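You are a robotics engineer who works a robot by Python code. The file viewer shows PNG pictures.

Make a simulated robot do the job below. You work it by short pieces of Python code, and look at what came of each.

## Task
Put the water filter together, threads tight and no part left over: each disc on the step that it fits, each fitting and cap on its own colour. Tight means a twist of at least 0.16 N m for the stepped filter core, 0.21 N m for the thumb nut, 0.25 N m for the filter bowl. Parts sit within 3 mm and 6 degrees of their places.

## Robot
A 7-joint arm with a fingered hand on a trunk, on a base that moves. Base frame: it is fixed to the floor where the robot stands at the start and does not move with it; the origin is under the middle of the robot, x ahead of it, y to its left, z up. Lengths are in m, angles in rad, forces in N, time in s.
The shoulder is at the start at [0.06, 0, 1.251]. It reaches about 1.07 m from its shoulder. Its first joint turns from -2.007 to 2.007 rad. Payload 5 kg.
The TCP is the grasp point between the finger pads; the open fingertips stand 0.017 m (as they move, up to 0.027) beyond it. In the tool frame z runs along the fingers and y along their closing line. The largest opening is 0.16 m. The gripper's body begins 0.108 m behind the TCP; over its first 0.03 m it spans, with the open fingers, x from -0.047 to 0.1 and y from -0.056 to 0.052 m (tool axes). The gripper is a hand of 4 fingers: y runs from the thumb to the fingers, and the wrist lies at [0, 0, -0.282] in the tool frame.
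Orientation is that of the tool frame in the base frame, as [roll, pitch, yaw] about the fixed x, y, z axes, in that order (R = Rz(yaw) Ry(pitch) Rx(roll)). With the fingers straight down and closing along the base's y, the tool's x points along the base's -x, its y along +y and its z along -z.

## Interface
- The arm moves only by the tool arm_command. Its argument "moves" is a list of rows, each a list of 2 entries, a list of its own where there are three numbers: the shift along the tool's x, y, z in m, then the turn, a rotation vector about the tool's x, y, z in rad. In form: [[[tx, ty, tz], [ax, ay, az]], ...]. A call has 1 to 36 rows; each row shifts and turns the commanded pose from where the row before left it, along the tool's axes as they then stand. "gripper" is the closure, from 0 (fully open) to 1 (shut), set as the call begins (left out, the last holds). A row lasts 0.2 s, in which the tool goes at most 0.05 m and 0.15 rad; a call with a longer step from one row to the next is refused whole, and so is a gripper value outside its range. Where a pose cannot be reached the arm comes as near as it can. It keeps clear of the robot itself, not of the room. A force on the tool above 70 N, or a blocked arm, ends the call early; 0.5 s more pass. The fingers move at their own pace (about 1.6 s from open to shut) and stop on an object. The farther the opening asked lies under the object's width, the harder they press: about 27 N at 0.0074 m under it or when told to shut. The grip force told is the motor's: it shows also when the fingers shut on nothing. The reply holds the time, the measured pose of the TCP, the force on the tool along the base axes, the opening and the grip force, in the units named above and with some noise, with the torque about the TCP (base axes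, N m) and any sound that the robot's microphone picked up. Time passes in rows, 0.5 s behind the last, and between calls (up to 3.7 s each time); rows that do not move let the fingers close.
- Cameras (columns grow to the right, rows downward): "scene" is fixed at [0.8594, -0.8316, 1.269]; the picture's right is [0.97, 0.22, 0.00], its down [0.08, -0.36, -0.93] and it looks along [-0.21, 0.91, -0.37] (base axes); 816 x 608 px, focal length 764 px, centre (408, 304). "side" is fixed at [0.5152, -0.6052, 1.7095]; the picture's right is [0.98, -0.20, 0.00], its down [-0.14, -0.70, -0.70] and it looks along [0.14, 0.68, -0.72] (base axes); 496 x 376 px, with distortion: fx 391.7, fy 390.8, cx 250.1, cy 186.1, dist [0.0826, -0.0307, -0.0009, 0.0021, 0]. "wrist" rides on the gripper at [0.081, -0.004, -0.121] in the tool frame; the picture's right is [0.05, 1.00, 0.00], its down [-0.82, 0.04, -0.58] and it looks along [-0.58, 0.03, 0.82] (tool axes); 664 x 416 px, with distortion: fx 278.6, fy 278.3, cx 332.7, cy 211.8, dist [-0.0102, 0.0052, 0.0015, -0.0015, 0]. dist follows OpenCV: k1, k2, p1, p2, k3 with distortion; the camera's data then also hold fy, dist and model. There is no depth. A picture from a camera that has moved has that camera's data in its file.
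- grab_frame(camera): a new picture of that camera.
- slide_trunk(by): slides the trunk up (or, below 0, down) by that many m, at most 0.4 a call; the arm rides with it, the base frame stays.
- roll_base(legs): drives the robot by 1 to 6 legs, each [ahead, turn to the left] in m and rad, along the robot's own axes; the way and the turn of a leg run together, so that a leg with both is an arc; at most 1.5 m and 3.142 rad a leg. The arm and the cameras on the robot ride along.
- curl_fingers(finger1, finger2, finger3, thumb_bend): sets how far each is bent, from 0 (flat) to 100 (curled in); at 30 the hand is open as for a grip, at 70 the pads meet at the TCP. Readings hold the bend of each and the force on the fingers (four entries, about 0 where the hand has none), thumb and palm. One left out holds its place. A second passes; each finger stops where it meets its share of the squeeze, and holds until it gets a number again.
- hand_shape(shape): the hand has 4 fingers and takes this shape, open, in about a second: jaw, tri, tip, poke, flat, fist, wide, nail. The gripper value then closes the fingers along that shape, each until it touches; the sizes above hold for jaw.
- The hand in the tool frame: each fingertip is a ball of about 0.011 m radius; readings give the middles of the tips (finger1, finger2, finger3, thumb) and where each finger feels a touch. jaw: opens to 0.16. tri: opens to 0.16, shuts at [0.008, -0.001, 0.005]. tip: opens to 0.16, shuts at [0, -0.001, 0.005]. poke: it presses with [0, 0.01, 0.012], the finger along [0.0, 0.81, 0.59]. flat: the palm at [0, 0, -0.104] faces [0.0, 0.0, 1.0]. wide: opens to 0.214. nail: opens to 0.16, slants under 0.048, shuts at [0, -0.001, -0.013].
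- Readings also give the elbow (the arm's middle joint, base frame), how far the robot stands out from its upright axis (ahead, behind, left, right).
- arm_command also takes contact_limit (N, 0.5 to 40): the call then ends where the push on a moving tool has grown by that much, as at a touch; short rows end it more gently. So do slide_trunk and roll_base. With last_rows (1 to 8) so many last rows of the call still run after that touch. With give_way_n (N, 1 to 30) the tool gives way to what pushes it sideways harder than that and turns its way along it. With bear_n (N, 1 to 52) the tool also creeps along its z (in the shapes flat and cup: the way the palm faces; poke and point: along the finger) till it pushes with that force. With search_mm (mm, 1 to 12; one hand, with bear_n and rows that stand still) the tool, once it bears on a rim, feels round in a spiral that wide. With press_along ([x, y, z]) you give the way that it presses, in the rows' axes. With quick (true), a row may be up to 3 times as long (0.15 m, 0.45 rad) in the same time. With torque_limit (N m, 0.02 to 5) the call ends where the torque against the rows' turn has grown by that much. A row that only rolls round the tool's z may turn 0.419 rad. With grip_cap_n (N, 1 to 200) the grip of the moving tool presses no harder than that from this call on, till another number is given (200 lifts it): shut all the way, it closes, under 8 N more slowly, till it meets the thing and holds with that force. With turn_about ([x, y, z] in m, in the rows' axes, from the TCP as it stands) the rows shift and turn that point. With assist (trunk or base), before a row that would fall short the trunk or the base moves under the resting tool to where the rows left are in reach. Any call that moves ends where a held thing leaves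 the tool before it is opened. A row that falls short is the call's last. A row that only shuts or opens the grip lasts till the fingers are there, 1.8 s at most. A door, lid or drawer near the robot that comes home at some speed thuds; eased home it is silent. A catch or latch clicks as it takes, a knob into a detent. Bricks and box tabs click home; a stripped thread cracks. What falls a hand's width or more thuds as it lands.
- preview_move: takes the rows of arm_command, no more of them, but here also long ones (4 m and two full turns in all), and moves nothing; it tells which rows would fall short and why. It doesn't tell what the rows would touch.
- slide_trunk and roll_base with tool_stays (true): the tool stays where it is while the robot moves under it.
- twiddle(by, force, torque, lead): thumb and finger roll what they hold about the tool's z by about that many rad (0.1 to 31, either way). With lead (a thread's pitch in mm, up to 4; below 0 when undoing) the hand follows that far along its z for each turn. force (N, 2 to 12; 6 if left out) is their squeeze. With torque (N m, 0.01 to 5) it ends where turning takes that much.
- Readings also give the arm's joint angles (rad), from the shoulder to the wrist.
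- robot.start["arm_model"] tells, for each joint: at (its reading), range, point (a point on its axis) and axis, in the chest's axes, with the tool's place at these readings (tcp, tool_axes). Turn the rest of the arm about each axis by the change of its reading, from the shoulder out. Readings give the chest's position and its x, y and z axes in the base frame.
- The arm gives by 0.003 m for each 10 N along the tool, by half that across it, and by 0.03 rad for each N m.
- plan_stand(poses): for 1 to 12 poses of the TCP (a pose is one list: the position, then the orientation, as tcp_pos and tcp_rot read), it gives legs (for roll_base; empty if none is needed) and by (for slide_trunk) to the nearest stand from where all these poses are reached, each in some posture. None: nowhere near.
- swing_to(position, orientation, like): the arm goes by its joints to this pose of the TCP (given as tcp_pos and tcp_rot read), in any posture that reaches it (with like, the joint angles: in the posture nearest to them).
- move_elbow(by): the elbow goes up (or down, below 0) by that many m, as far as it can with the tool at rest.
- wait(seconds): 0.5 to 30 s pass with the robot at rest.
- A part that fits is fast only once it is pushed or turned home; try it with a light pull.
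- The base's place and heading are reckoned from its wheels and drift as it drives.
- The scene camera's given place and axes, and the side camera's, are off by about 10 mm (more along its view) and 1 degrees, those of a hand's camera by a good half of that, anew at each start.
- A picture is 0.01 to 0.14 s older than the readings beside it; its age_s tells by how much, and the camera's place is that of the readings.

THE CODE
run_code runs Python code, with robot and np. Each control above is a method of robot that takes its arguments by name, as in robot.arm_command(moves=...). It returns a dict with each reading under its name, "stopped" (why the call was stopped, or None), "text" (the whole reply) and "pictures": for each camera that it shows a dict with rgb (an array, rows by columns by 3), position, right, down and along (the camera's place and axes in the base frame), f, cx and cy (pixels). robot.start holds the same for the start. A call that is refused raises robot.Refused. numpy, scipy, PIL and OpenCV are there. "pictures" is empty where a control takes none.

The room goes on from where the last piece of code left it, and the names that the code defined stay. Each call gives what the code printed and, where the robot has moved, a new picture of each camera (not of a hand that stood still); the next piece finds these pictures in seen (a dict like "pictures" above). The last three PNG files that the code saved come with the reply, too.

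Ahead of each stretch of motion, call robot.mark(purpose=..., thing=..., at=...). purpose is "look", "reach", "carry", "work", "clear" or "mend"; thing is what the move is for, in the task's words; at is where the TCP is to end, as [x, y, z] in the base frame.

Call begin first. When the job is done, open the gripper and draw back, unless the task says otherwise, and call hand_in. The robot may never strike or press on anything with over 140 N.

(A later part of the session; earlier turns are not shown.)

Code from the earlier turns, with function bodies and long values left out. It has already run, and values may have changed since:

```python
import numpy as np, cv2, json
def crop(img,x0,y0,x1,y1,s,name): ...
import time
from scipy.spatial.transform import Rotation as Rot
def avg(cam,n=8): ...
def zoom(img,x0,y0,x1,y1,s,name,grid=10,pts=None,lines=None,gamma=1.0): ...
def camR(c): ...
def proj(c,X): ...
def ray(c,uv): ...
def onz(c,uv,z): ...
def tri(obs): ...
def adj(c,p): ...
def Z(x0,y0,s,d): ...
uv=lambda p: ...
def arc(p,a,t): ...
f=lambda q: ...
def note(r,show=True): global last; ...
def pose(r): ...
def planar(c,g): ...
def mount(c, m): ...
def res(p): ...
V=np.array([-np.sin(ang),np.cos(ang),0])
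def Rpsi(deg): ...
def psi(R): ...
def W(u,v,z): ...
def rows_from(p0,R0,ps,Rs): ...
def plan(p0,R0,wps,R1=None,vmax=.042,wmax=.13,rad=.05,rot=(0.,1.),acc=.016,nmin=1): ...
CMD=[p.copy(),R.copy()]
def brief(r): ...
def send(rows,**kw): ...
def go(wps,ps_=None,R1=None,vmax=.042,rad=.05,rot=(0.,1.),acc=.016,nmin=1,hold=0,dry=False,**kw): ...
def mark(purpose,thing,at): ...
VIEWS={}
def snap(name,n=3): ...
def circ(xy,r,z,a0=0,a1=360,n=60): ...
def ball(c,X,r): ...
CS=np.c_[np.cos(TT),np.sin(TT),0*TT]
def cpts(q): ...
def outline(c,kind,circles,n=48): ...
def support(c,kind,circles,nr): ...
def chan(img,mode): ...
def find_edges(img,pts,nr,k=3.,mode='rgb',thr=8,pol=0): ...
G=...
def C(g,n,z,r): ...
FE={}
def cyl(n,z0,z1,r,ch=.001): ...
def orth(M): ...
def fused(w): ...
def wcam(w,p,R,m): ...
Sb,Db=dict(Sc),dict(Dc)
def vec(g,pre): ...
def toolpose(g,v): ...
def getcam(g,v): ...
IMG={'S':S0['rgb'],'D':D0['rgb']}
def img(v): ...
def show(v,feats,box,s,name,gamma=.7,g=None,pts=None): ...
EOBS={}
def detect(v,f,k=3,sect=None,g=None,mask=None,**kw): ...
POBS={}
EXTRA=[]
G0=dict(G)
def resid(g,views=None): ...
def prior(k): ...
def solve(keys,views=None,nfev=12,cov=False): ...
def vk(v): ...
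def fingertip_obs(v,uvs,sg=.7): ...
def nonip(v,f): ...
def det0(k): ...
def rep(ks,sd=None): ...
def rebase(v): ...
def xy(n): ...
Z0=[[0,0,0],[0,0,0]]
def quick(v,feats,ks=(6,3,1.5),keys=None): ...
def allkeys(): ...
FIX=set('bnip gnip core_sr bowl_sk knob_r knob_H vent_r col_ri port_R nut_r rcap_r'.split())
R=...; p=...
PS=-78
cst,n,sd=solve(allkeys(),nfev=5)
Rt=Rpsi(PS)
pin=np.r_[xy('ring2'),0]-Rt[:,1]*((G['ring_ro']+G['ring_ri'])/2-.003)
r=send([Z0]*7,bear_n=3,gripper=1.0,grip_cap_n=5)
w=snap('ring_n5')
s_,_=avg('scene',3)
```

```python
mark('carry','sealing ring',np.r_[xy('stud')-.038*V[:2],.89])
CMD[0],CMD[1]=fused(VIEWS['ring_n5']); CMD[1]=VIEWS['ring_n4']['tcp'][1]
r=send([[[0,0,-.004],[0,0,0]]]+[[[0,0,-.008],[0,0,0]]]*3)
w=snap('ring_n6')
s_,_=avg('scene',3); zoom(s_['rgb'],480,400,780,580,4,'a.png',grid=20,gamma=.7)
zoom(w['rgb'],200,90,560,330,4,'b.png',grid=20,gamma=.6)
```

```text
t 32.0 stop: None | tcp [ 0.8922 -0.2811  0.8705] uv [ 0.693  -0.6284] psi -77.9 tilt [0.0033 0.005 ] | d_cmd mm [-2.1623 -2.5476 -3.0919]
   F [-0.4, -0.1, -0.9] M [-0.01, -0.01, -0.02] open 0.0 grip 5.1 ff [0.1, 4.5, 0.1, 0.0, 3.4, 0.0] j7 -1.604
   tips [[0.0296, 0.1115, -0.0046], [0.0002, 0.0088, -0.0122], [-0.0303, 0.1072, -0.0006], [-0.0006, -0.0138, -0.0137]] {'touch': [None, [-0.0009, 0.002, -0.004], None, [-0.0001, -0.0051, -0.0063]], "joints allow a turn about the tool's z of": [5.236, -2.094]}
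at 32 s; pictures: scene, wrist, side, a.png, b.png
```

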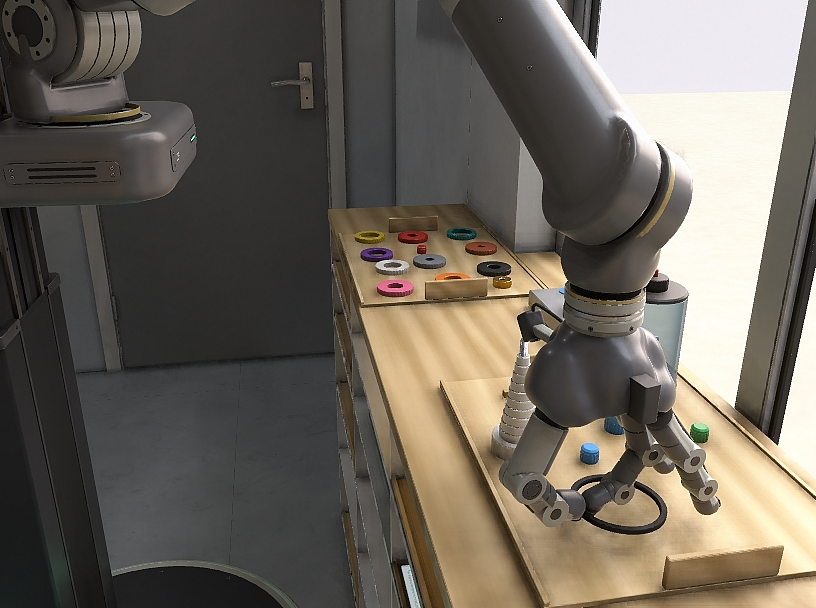

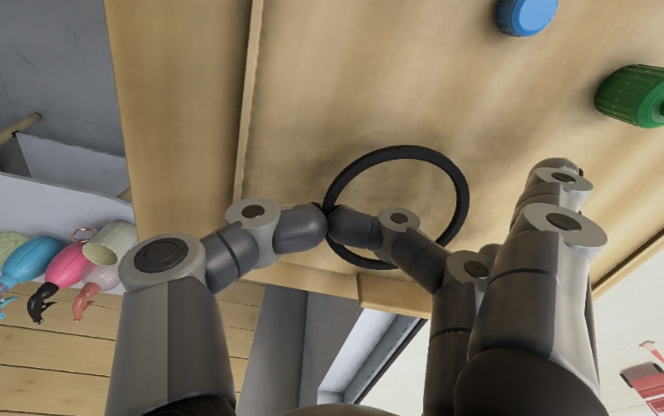

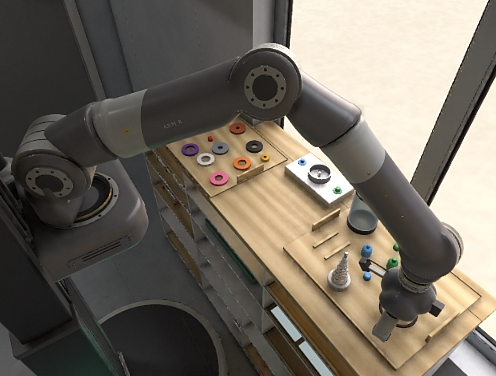

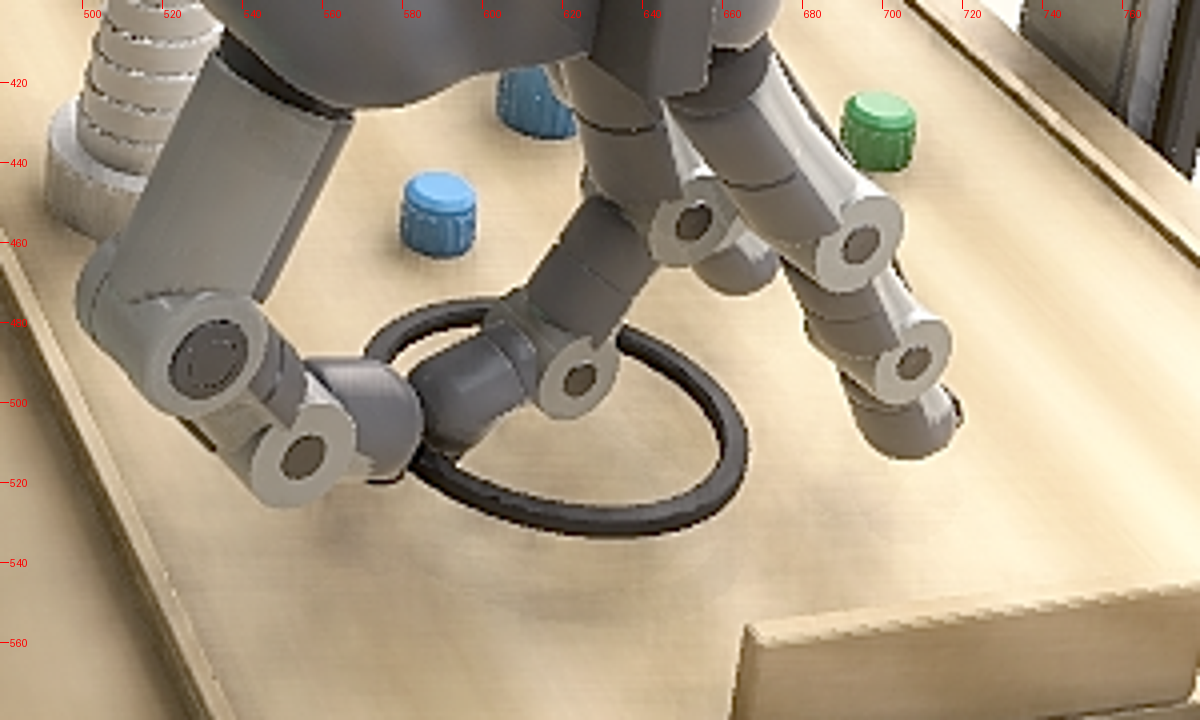

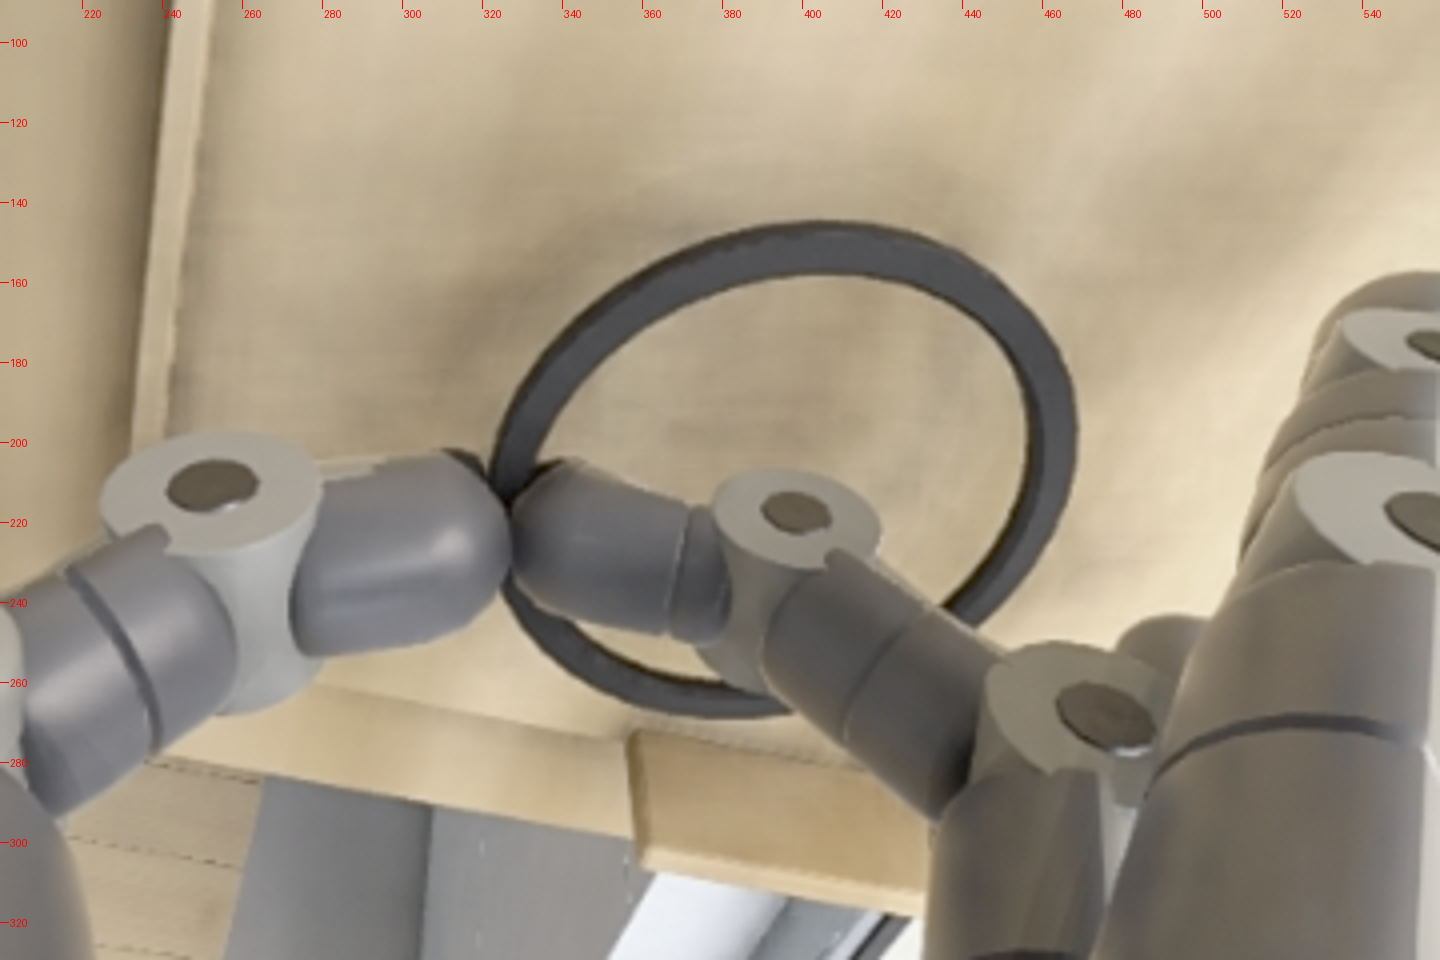

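```python
def cpts(q):
    if len(q)==4: return np.array(q[:3])+q[3]*CS
    return np.array(q[:3])+q[3]*CS@q[4].T
def getcam(g,v):
    if v[0]=='S' : return adj(Sb,vec(g,'S'))
    if v[0]=='D' : return adj(Db,vec(g,'D'))
    if v[0]=='T': return wcam(VIEWS[v[1:]],np.zeros(3),np.eye(3),vec(g,'m'))
    p,R=toolpose(g,v); return wcam(VIEWS[v],p,R,vec(g,'m'))
def img(v): return IMG[v] if v in IMG else VIEWS[v[1:] if v[0]=='T' else v]['rgb']
def Hf(g,n):  # held part: origin and axes in the tool frame (its z is the tool's z, pointing down)
    return np.array([g[n+'_x'],g[n+'_y'],g[n+'_z']]),Rot.from_rotvec([g[n+'_a'],g[n+'_b'],0]).as_matrix()
def HC(g,n,up,r):
    o,R=Hf(g,n); return (*(o-R[:,2]*up),r,R)
PRI={}
_prior=prior
def prior(k): return PRI[k] if k in PRI else _prior(k)
def held(n,x,y,z,sxy=.005,sz=.003,sa=.1):
    for k,v,s_ in(('_x',x,sxy),('_y',y,sxy),('_z',z,sz),('_a',0,sa),('_b',0,sa)): G[n+k]=v; PRI[n+k]=(v,s_)
    FIX.update(hk(n))
def hk(n): return [n+k for k in('_x','_y','_z','_a','_b')]
def fit(views,keys,feats,ks=(5,2.5,1.5)):
    ex=EXTRA[:]; EXTRA[:]=[]
    try:
        for k in ks:
            for v,f,*a in feats:
                kw=a[1] if len(a)>1 else {}
                detect(v,f,k,a[0] if a else None,**kw)
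            o=solve(keys,views=views,nfev=10)
    finally: EXTRA[:]=ex
    return o
held('hring',0,.036,0.0)
FE['hring_o']=('hull',lambda g:[HC(g,'hring',h,g['ring_ro']) for h in(0,g['ring_h'])],dict(mode='rgb',pol=1))
FE['hring_i']=('hole',lambda g:[HC(g,'hring',h,g['ring_ri']) for h in(0,g['ring_h'])],dict(mode='rgb',pol=-1))
v='Tring_n6'
o=fit([v],hk('hring'),[(v,'hring_o',[(200,400),(85,135)]),(v,'hring_i',[(215,390),(85,120)])]); rep(hk('hring'),o[2])
show(v,['hring_o','hring_i'],(280,120,500,290),5,'a.png')
# tray height as felt
EXTRA[-1]=lambda g:(g['zt']-.8462)/.0004
CMD[0],CMD[1]=fused(VIEWS['ring_n6'])
hub=np.r_[xy('stud'),0]; print(uv(hub))
t=hub-V*.036; 
wps=[np.r_[CMD[0][:2],1.035],np.r_[t[:2],1.035],np.r_[t[:2],.922]]
go(wps,0,rad=.07,rot=(.15,.65),dry=True)
r=go(wps,0,rad=.07,rot=(.15,.65),acc=.012)
w=snap('ring_p0')
```

```text
hring_x=0.3(0.2), hring_y=35.7(0.2), hring_z=-0.2(0.3), hring_a=64.0(4.2), hring_b=-10.2(5.7)
[[ 0.8868 -0.1934  0.    ]]
23 every row is in reach
fingertips at the last pose, as now bent (base frame): [[0.83, 0.253, 0.924], [0.901, 0.171, 0.933], [0.887, 0.273, 0.921], [0.91, 0.151, 0.935]]
t 37.1 stop: None | tcp [0.9053 0.163  0.9206] uv [ 0.8905 -0.2304] psi -0.4 tilt [-0.0012  0.0001] | d_cmd mm [ 3.8434  0.6644 -1.4   ]
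   F [0.0, 1.2, -1.0] M [0.0, 0.0, 0.03] open 0.0 grip 5.0 ff [0.0, 4.5, 0.0, 0.0, 4.6, 0.1] j7 -2.044
   tips [[0.0296, 0.1115, -0.0046], [0.0002, 0.0088, -0.0122], [-0.0298, 0.1052, 0.0002], [-0.0006, -0.0138, -0.0137]] {'touch': [None, [-0.0015, 0.0012, -0.0029], None, [-0.0007, -0.0053, -0.0059]], "joints allow a turn about the tool's z of": [5.934, -1.396]}
at 37 s; pictures: scene, wrist, side, a.png
```

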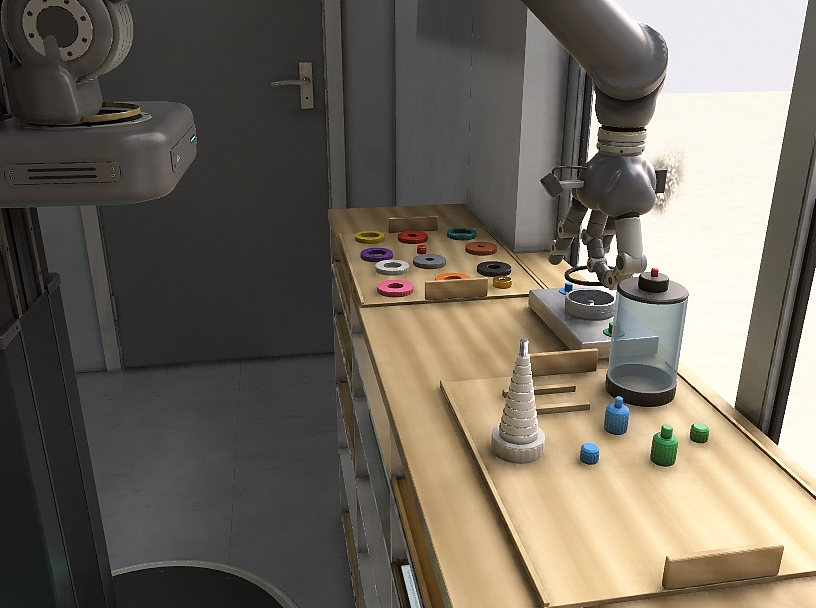

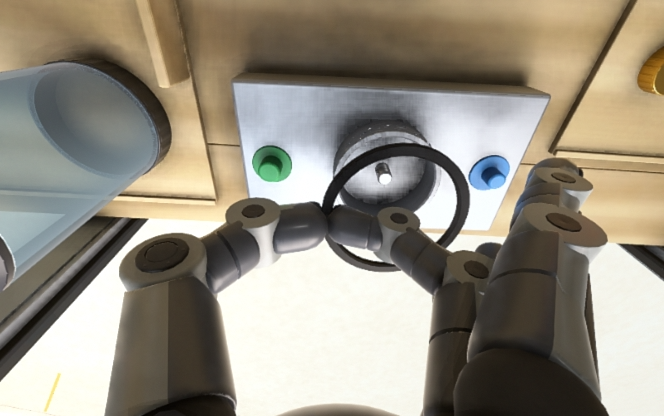

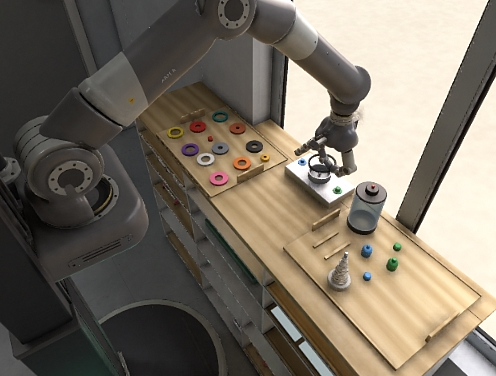

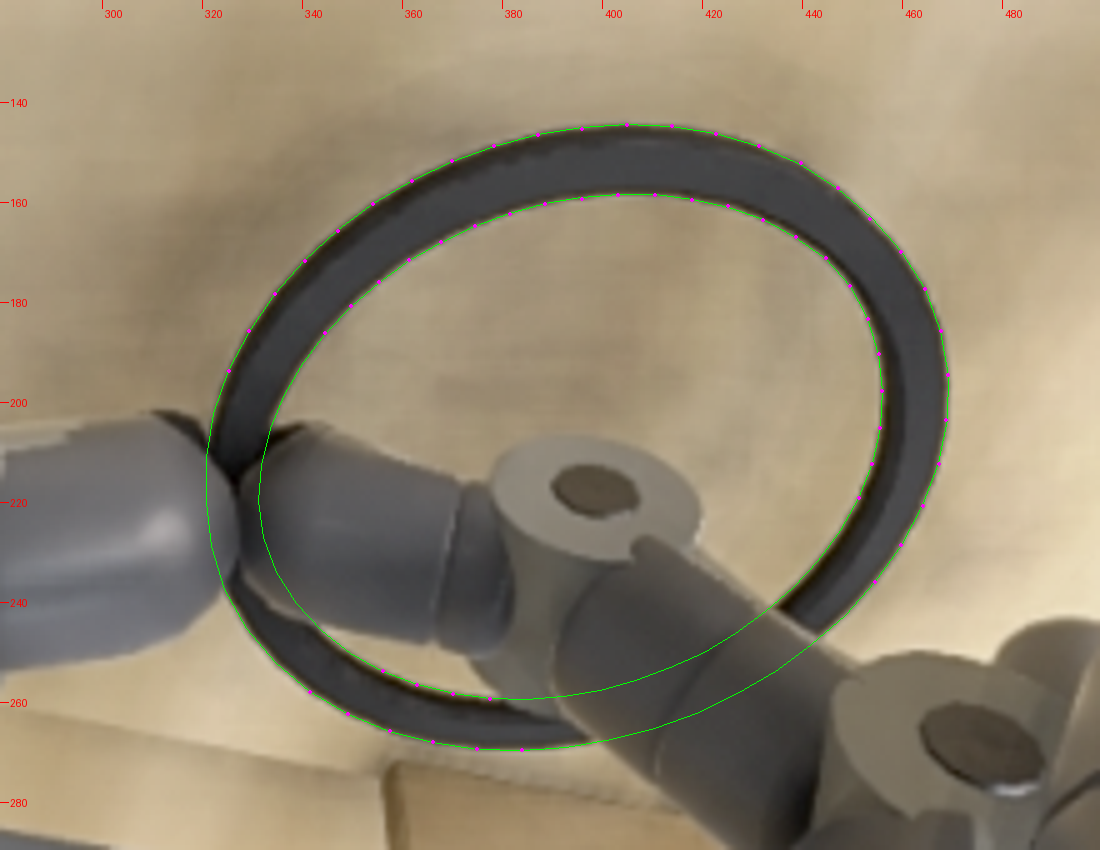

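```python
w=VIEWS['ring_p0']
zoom(w['rgb'],225,60,560,280,4,'a.png',grid=20,gamma=.8)
zoom(w['rgb'],320,110,470,230,9,'b.png',grid=10,gamma=.7)
s_,_=avg('scene',3); IMG['S_p0']=s_['rgb']; zoom(s_['rgb'],520,220,680,360,7,'c.png',grid=20,gamma=.7)
for mv in([Z0],[[[0,0,1.0],[0,0,0]]],[[[1.0,0,0],[0,0,0]]]):
    q=robot.preview_move(moves=mv); print(q)
```

```text
{'stopped': None, 'text': 'every row is in reach\nfingertips at the last pose, as now bent (base frame): [[0.831, 0.253, 0.924], [0.901, 0.171, 0.933], [0.888, 0.271, 0.92], [0.91, 0.151, 0.935]]', 'every row is in reach': '', 'fingertips at the last pose, as now bent (base frame)': [[0.831, 0.253, 0.924], [0.901, 0.171, 0.933], [0.888, 0.271, 0.92], [0.91, 0.151, 0.935]], 'pictures': {}}
{'stopped': None, 'text': "would fall short: row 1 (row 1: the arm would meet the robot's body; short by 0.619 m and 0.0 rad; the last pose is in reach with the trunk moved by -0.75 m; with assist the robot looks for a place from which the rows are in reach)\nfingertips at the last pose, as now bent (base frame): [[0.829, 0.247, -0.076], [0.899, 0.165, -0.067], [0.886, 0.266, -0.08], [0.909, 0.145, -0.065]]", 'would fall short': "row 1 (row 1: the arm would meet the robot's body; short by 0.619 m and 0.0 rad; the last pose is in reach with the trunk moved by -0.75 m; with assist the robot looks for a place from which the rows are in reach)", 'fingertips at the last pose, as now bent (base frame)': [[0.829, 0.247, -0.076], [0.899, 0.165, -0.067], [0.886, 0.266, -0.08], [0.909, 0.145, -0.065]], 'pictures': {}}
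{'stopped': None, 'text': 'would fall short: row 1 (row 1: joint 4 at its end (1 is at the shoulder); short by 0.638 m and 0.0 rad; another posture of the arm reaches the last pose; with assist the robot looks for a place from which the rows are in reach)\nfingertips at the last pose, as now bent (base frame): [[-0.079, -0.162, 0.928], [-0.009, -0.245, 0.937], [-0.022, -0.144, 0.924], [0.001, -0.265, 0.939]]', 'would fall short': 'row 1 (row 1: joint 4 at its end (1 is at the shoulder); short by 0.638 m and 0.0 rad; another posture of the arm reaches the last pose; with assist the robot looks for a place from which the rows are in reach)', 'fingertips at the last pose, as now bent (base frame)': [[-0.079, -0.162, 0.928], [-0.009, -0.245, 0.937], [-0.022, -0.144, 0.924], [0.001, -0.265, 0.939]], 'pictures': {}}
at 37 s; pictures: scene, wrist, side, a.png, b.png, c.png
```

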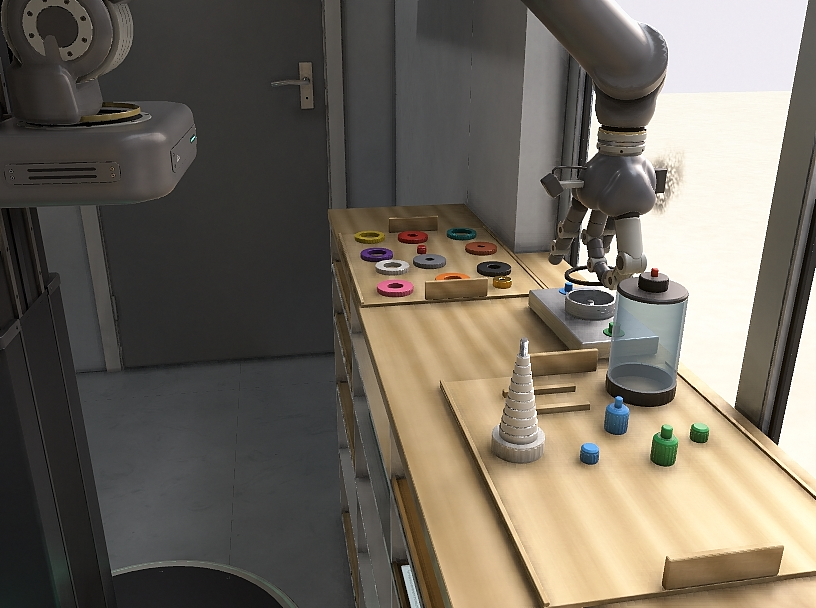

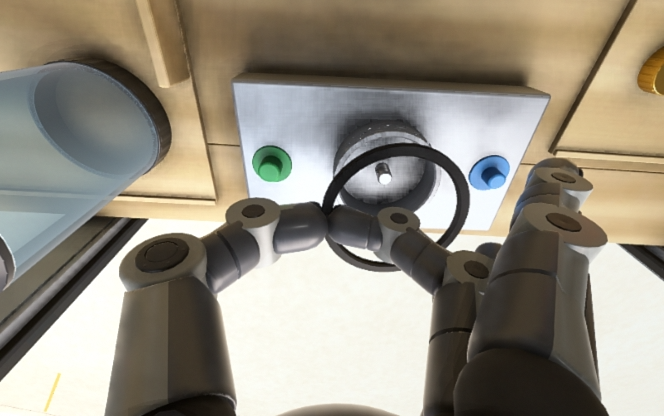

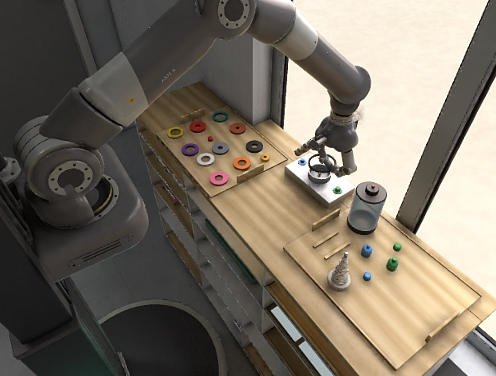

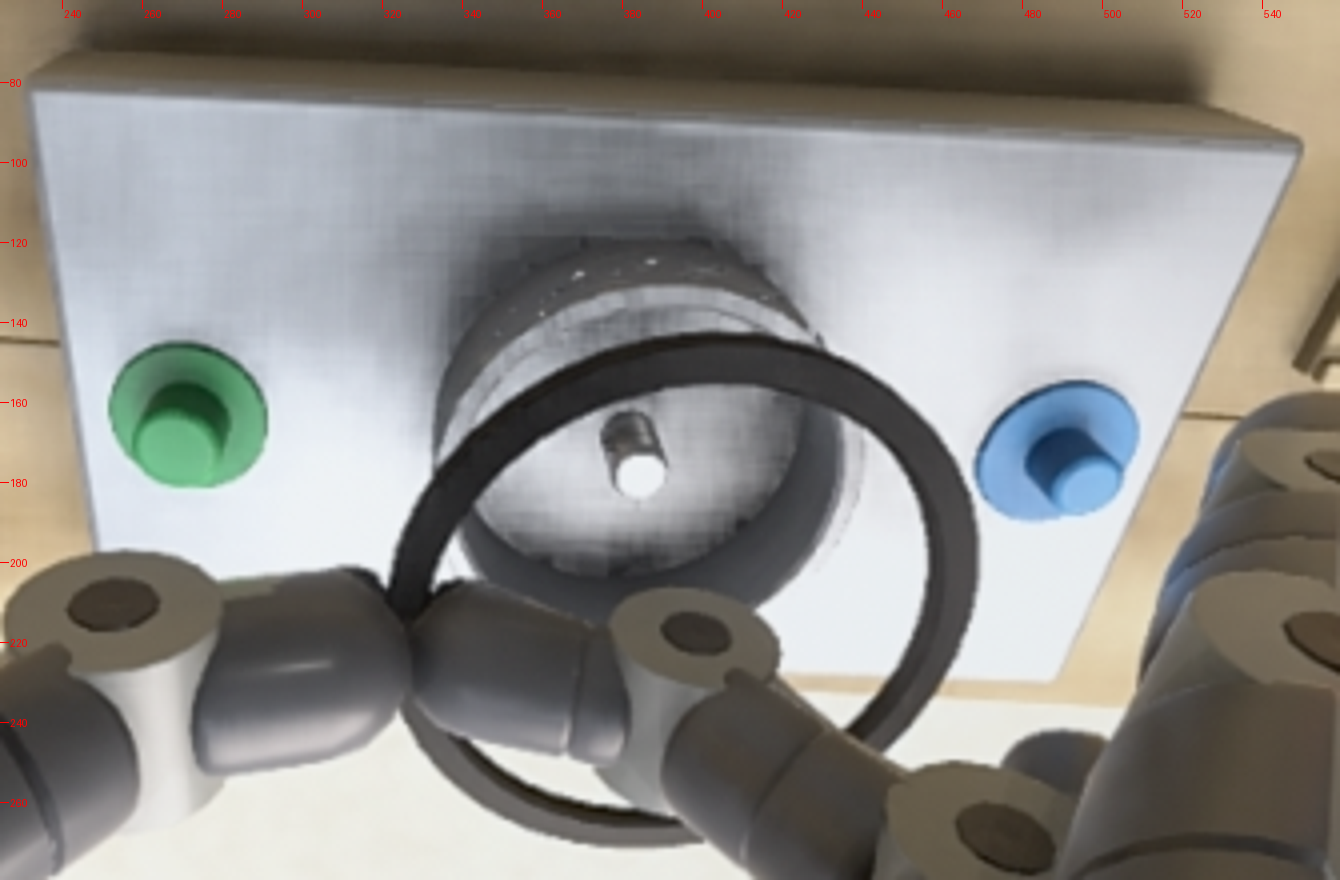

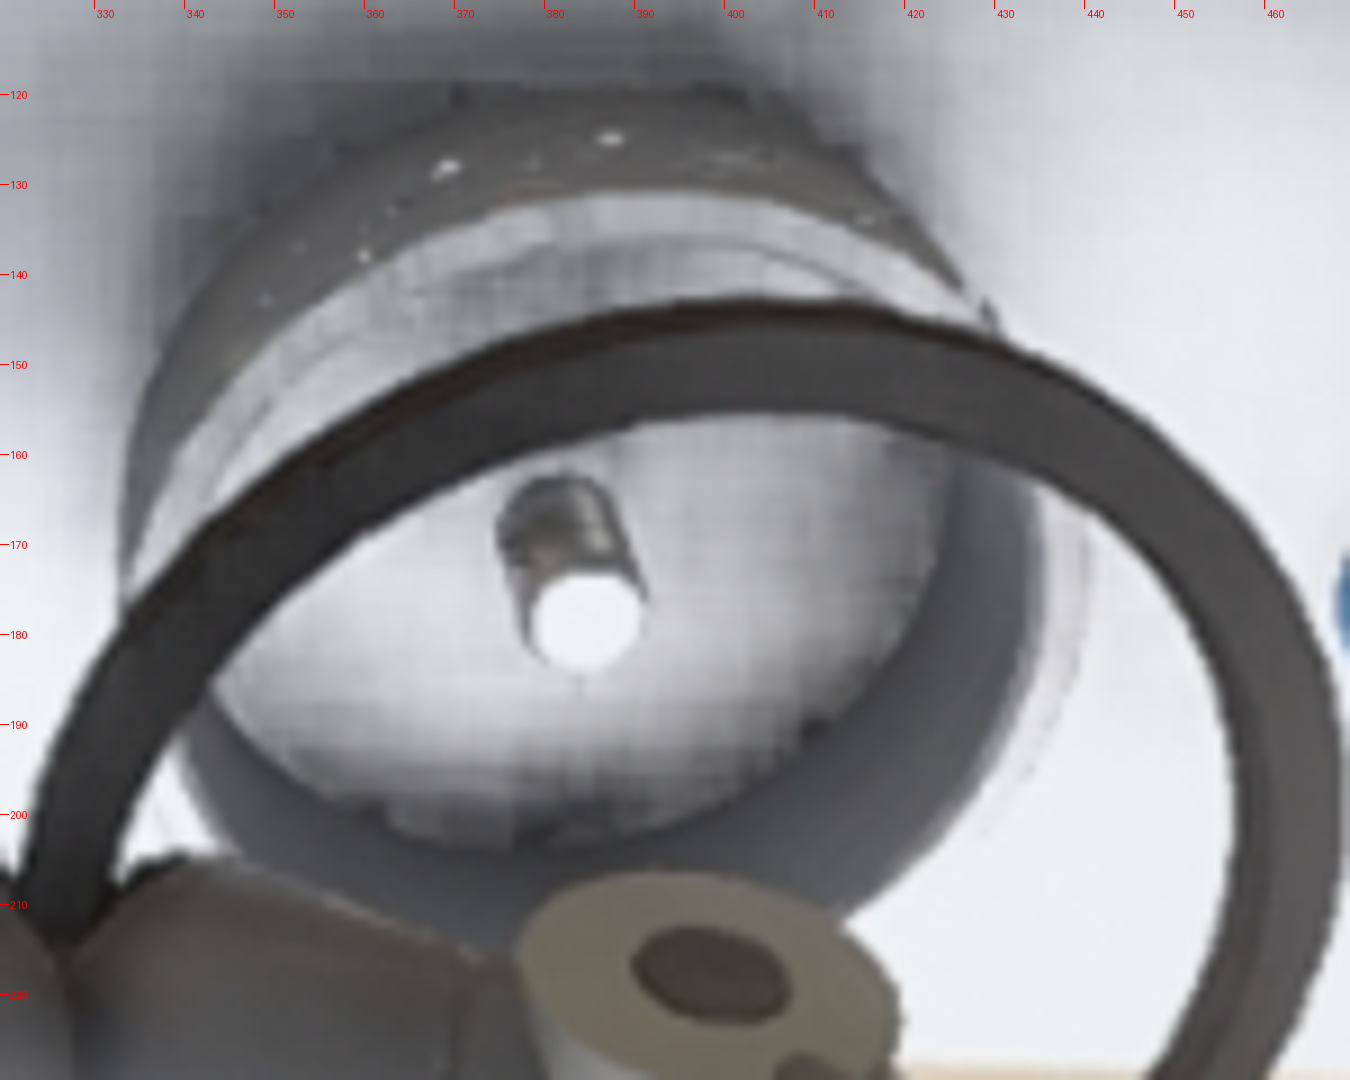

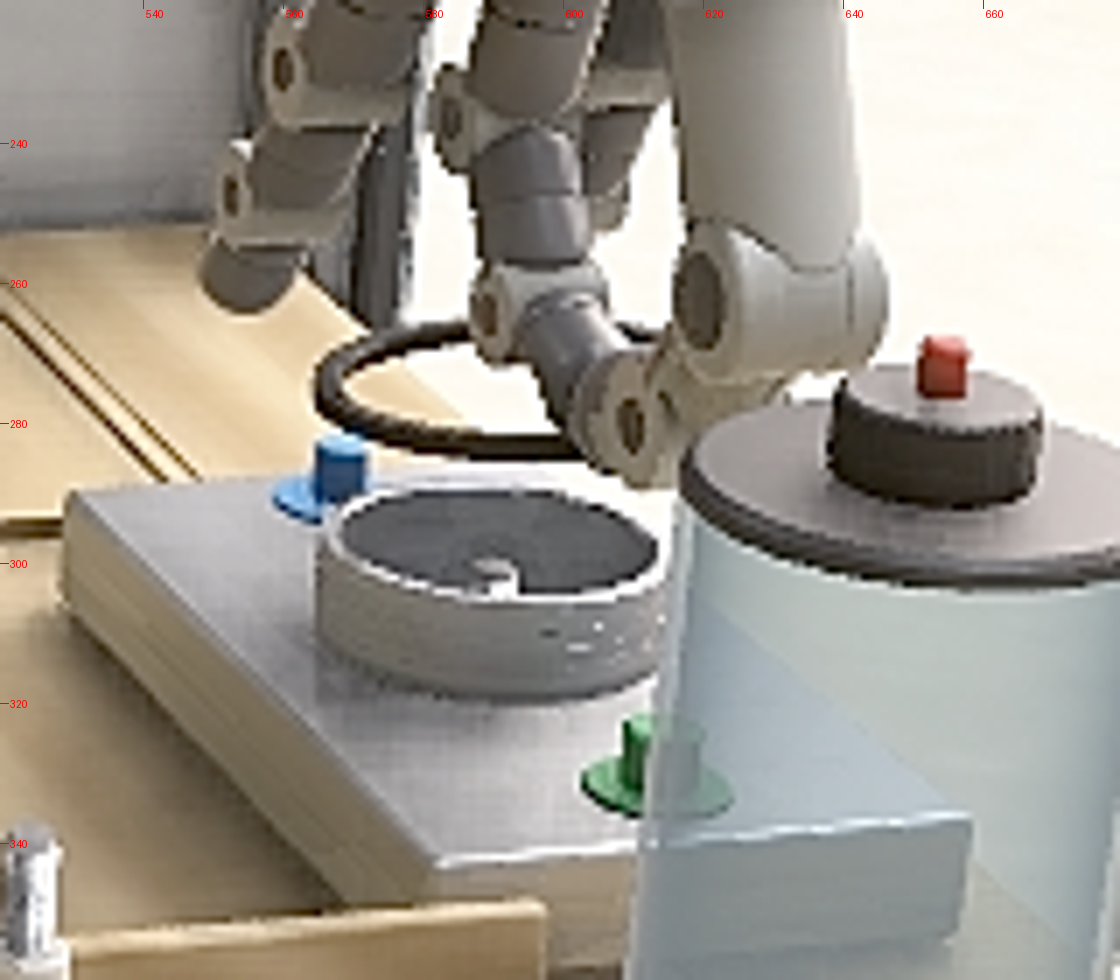

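```python
KEY='fingertips at the last pose, as now bent (base frame)'
def getcmd():
    tips=np.array(last['fingertips']); A=[];B=[]
    for d in([1.5003,0,0],[-1.5003,0,0],[0,1.5007,0],[0,-1.5007,0],[0,0,1.5005],[0,0,-1.5005]):
        q=robot.preview_move(moves=[[d,[0,0,0]]]); A.append(tips+d);B.append(np.array(q[KEY]))
    A=np.vstack(A);B=np.vstack(B); R=orth((B-B.mean(0)).T@(A-A.mean(0))); return B.mean(0)-R@A.mean(0),R
t=time.time(); pc,Rc=getcmd(); print(time.time()-t,pc,Rc[:2,2],psi(Rc), fused(VIEWS['ring_p0'])[0],fused(VIEWS['ring_p0'])[1][:2,2])
for k,v_ in dict(stud_r=.0042,gp_r=.0068,bp_r=.0055,port_t=.001,col_ri=.031,col_r=.034,col_h=.02,port_R=.0135).items(): G[k]=G0[k]=v_
FIX-={'col_ri','port_R'}
FE['col_top']=('hull',lambda g:[C(g,'stud',g['zh']+g['col_h'],g['col_r'])],dict(mode='rgb'))
FE['col_in']=('hull',lambda g:[C(g,'stud',g['zh']+g['col_h'],g['col_ri'])],dict(mode='rgb',pol=1))
FE['col_inb']=('hull',lambda g:[C(g,'stud',g['zh'],g['col_ri'])],dict(mode='rgb',pol=-1))
FE['stud_t']=('hull',lambda g:[C(g,'stud',g['zh']+g['stud_H'],g['stud_r'])],dict(mode='rgb',pol=-1))
for n,rk in(('gport','gp_r'),('bport','bp_r')):
    FE[n+'_f']=('hull',lambda g,n=n:[C(g,n,g['zh']+h,g['port_R']) for h in(0,g['port_t'])],dict(mode='chroma',thr=4))
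    FE[n+'_s']=('hull',lambda g,n=n,rk=rk:[C(g,n,g['zh']+g['port_t'],g[rk]),C(g,n,g['zh']+g['port_H']-.001,g[rk]),C(g,n,g['zh']+g['port_H'],g[rk]-.001)],dict(mode='rgb'))
    FE[n+'_t']=('hull',lambda g,n=n,rk=rk:[C(g,n,g['zh']+g['port_H']-.0003,g[rk]-.0004)],dict(mode='rgb',pol=-1))
v='ring_p0'
for n,q in Z(225,60,4,dict(h4=(31,91),h1=(1302,145),h2=(1058,682),stud=(638,476),gport=(176,447),bport=(1087,481))).items(): POBS[(v,n)]=(np.array(q),.5)
for n in('h1','h2','h3','h4'):
    for vv in('S','D'): POBS[(vv,n)]=(POBS[(vv,n)][0],.8)
cst,n,sd=solve(allkeys()+vk(v),nfev=5); print(cst,n)
def dethead(k):
    detect(v,'col_top',k,[(190,310)],pol=-1);detect(v,'col_in',k,[(-10,50),(135,160)]);detect(v,'col_inb',k,[(0,140)]);detect(v,'stud_t',k)
    detect(v,'gport_f',k,[(140,440)]);detect(v,'bport_f',k,[(80,370)]);detect(v,'gport_t',k,[(170,400)]);detect(v,'bport_t',k,[(130,330)])
    detect(v,'bowl_sk',k,[(-100,50)])
    detect('S','col_in',min(k,1.5),[(-40,250)]);detect('S','gport_f',k,[(95,230)]);detect('S','bport_f',k,[(100,230)]);detect('S','bport_s',k,[(170,370)],mode='chroma')
    detect('W1','gport_f',k,[(150,370)])
for k in(4,2):
    dethead(k); cst,n,sd=solve(allkeys(),nfev=5); print(cst,n)
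HEAD=['col_top','col_in','col_inb','stud_t','gport_f','bport_f','gport_t','bport_t']
show(v,HEAD+['bowl_sk'],(130,50,560,280),3,'a.png'); show('S',HEAD+['collar','bport_s'],(520,260,680,360),7,'b.png')
rep('zt zh stud_x stud_y gport_x gport_y bport_x bport_y col_r col_ri col_h stud_r stud_H port_R port_t port_H gp_r bp_r ring_ri bowl_r'.split()+['m%d'%i for i in range(6)]+vk(v),sd)
T='T'+v
o=fit([T],hk('hring'),[(T,'hring_o',[(270,400),(85,135)]),(T,'hring_i',[(215,310),(345,390),(85,120)])]); rep(hk('hring'),o[2])
show(T,['hring_o','hring_i'],(280,120,500,290),5,'c.png')
p,R=toolpose(G,v); o_,Rh=Hf(G,'hring'); print('tool',p,R[:2,2],'ring centre',p+R@o_,'normal',R@Rh[:,2],'collar top',xy('stud'),G['zh']+G['col_h'])
```

```text
Traceback (most recent call last):
  File "code28", line 8, in <module>
    t=time.time(); pc,Rc=getcmd(); print(time.time()-t,pc,Rc[:2,2],psi(Rc), fused(VIEWS['ring_p0'])[0],fused(VIEWS['ring_p0'])[1][:2,2])
                         ~~~~~~^^
  File "code28", line 6, in getcmd
    q=robot.preview_move(moves=[[d,[0,0,0]]]); A.append(tips+d);B.append(np.array(q[KEY]))
Refused: 1.5003 is not a number from -1.5 to 1.5
at 37 s; pictures: none, as the robot has not moved
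```

```python
def getcmd():
    tips=np.array(last['fingertips']); A=[];B=[]
    for d in([1.4003,0,0],[-1.4003,0,0],[0,1.4007,0],[0,-1.4007,0],[0,0,1.4005],[0,0,-1.4005]):
        q=robot.preview_move(moves=[[d,[0,0,0]]]); A.append(tips+d);B.append(np.array(q[KEY]))
    A=np.vstack(A);B=np.vstack(B); R=orth((B-B.mean(0)).T@(A-A.mean(0))); return B.mean(0)-R@A.mean(0),R
t=time.time(); pc,Rc=getcmd(); print(time.time()-t,pc,Rc[:2,2],psi(Rc), fused(VIEWS['ring_p0'])[0],fused(VIEWS['ring_p0'])[1][:2,2])
for k,v_ in dict(stud_r=.0042,gp_r=.0068,bp_r=.0055,port_t=.001,col_ri=.031,col_r=.034,col_h=.02,port_R=.0135).items(): G[k]=G0[k]=v_
FIX-={'col_ri','port_R'}
FE['col_top']=('hull',lambda g:[C(g,'stud',g['zh']+g['col_h'],g['col_r'])],dict(mode='rgb'))
FE['col_in']=('hull',lambda g:[C(g,'stud',g['zh']+g['col_h'],g['col_ri'])],dict(mode='rgb',pol=1))
FE['col_inb']=('hull',lambda g:[C(g,'stud',g['zh'],g['col_ri'])],dict(mode='rgb',pol=-1))
FE['stud_t']=('hull',lambda g:[C(g,'stud',g['zh']+g['stud_H'],g['stud_r'])],dict(mode='rgb',pol=-1))
for n,rk in(('gport','gp_r'),('bport','bp_r')):
    FE[n+'_f']=('hull',lambda g,n=n:[C(g,n,g['zh']+h,g['port_R']) for h in(0,g['port_t'])],dict(mode='chroma',thr=4))
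    FE[n+'_s']=('hull',lambda g,n=n,rk=rk:[C(g,n,g['zh']+g['port_t'],g[rk]),C(g,n,g['zh']+g['port_H']-.001,g[rk]),C(g,n,g['zh']+g['port_H'],g[rk]-.001)],dict(mode='rgb'))
    FE[n+'_t']=('hull',lambda g,n=n,rk=rk:[C(g,n,g['zh']+g['port_H']-.0003,g[rk]-.0004)],dict(mode='rgb',pol=-1))
v='ring_p0'
for n,q in Z(225,60,4,dict(h4=(31,91),h1=(1302,145),h2=(1058,682),stud=(638,476),gport=(176,447),bport=(1087,481))).items(): POBS[(v,n)]=(np.array(q),.5)
for n in('h1','h2','h3','h4'):
    for vv in('S','D'): POBS[(vv,n)]=(POBS[(vv,n)][0],.8)
for o_ in[k for k in EOBS if k[0][0]=='T']: del EOBS[o_]
cst,n,sd=solve(allkeys()+vk(v),nfev=5); print(cst,n)
def dethead(k):
    detect(v,'col_top',k,[(190,310)],pol=-1);detect(v,'col_in',k,[(-10,50),(135,160)]);detect(v,'col_inb',k,[(0,140)]);detect(v,'stud_t',k)
    detect(v,'gport_f',k,[(140,440)]);detect(v,'bport_f',k,[(80,370)]);detect(v,'gport_t',k,[(170,400)]);detect(v,'bport_t',k,[(130,330)])
    detect(v,'bowl_sk',k,[(-100,50)])
    detect('S','col_in',min(k,1.5),[(-40,250)]);detect('S','gport_f',k,[(95,230)]);detect('S','bport_f',k,[(100,230)]);detect('S','bport_s',k,[(170,370)],mode='chroma')
    detect('W1','gport_f',k,[(150,370)])
for k in(4,2):
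    dethead(k); cst,n,sd=solve(allkeys(),nfev=5); print(cst,n)
HEAD=['col_top','col_in','col_inb','stud_t','gport_f','bport_f','gport_t','bport_t']
show(v,HEAD+['bowl_sk'],(130,50,560,280),3,'a.png'); show('S',HEAD+['collar','bport_s'],(520,260,680,360),7,'b.png')
rep('zt zh stud_x stud_y gport_x gport_y bport_x bport_y col_r col_ri col_h stud_r stud_H port_R port_t port_H gp_r bp_r ring_ri bowl_r'.split()+['m%d'%i for i in range(6)]+vk(v),sd)
T='T'+v
o=fit([T],hk('hring'),[(T,'hring_o',[(270,400),(85,135)]),(T,'hring_i',[(215,310),(345,390),(85,120)])]); rep(hk('hring'),o[2])
show(T,['hring_o','hring_i'],(280,120,500,290),5,'c.png')
p,R=toolpose(G,v); o_,Rh=Hf(G,'hring'); print('tool',p,R[:2,2],'ring centre',p+R@o_,'normal',R@Rh[:,2],'collar top',xy('stud'),G['zh']+G['col_h'])
```

```text
4.165843725204468 [0.9042 0.1634 0.9207] [-0.0016 -0.0056] -0.1646982914728028 [0.9044 0.1629 0.9201] [-0.0017 -0.    ]
323.30710436201207 2857
422.16444653642407 3088
388.4967906380893 3096
zt=846.4(0.4), zh=867.9(0.4), stud_x=886.1(0.7), stud_y=193.4(0.7), gport_x=919.2(0.6), gport_y=123.6(0.6), bport_x=853.5(0.7), bport_y=264.0(0.9), col_r=34.2(0.2), col_ri=31.3(0.1), col_h=22.7(0.2), stud_r=4.0(0.1), stud_H=16.8(0.3), port_R=13.5(0.1), port_t=2.1(0.5), port_H=13.6(0.3), gp_r=6.5(0.1), bp_r=5.0(0.1), ring_ri=35.7(0.1), bowl_r=40.0(0.1), m0=0.7(0.4), m1=-3.7(0.4), m2=-11.1(0.4), m3=2.0(1.2), m4=1.6(1.4), m5=-2.4(1.5), ring_p0:0=0.2(0.5), ring_p0:1=-0.4(0.5), ring_p0:2=-0.1(0.4), ring_p0:3=-0.4(1.3), ring_p0:4=-1.1(1.4), ring_p0:5=2.0(1.0)
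hring_x=0.3(0.2), hring_y=35.9(0.2), hring_z=0.5(0.3), hring_a=47.4(4.3), hring_b=-65.6(6.7)
tool [0.9046 0.1625 0.92  ] [-0.0006 -0.0005] ring centre [0.8894 0.1951 0.9195] normal [ 0.0787 -0.0165 -0.9968] collar top [0.8861 0.1934] 0.8906213076712425
at 37 s; pictures: scene, wrist, side, a.png, b.png, c.png
```

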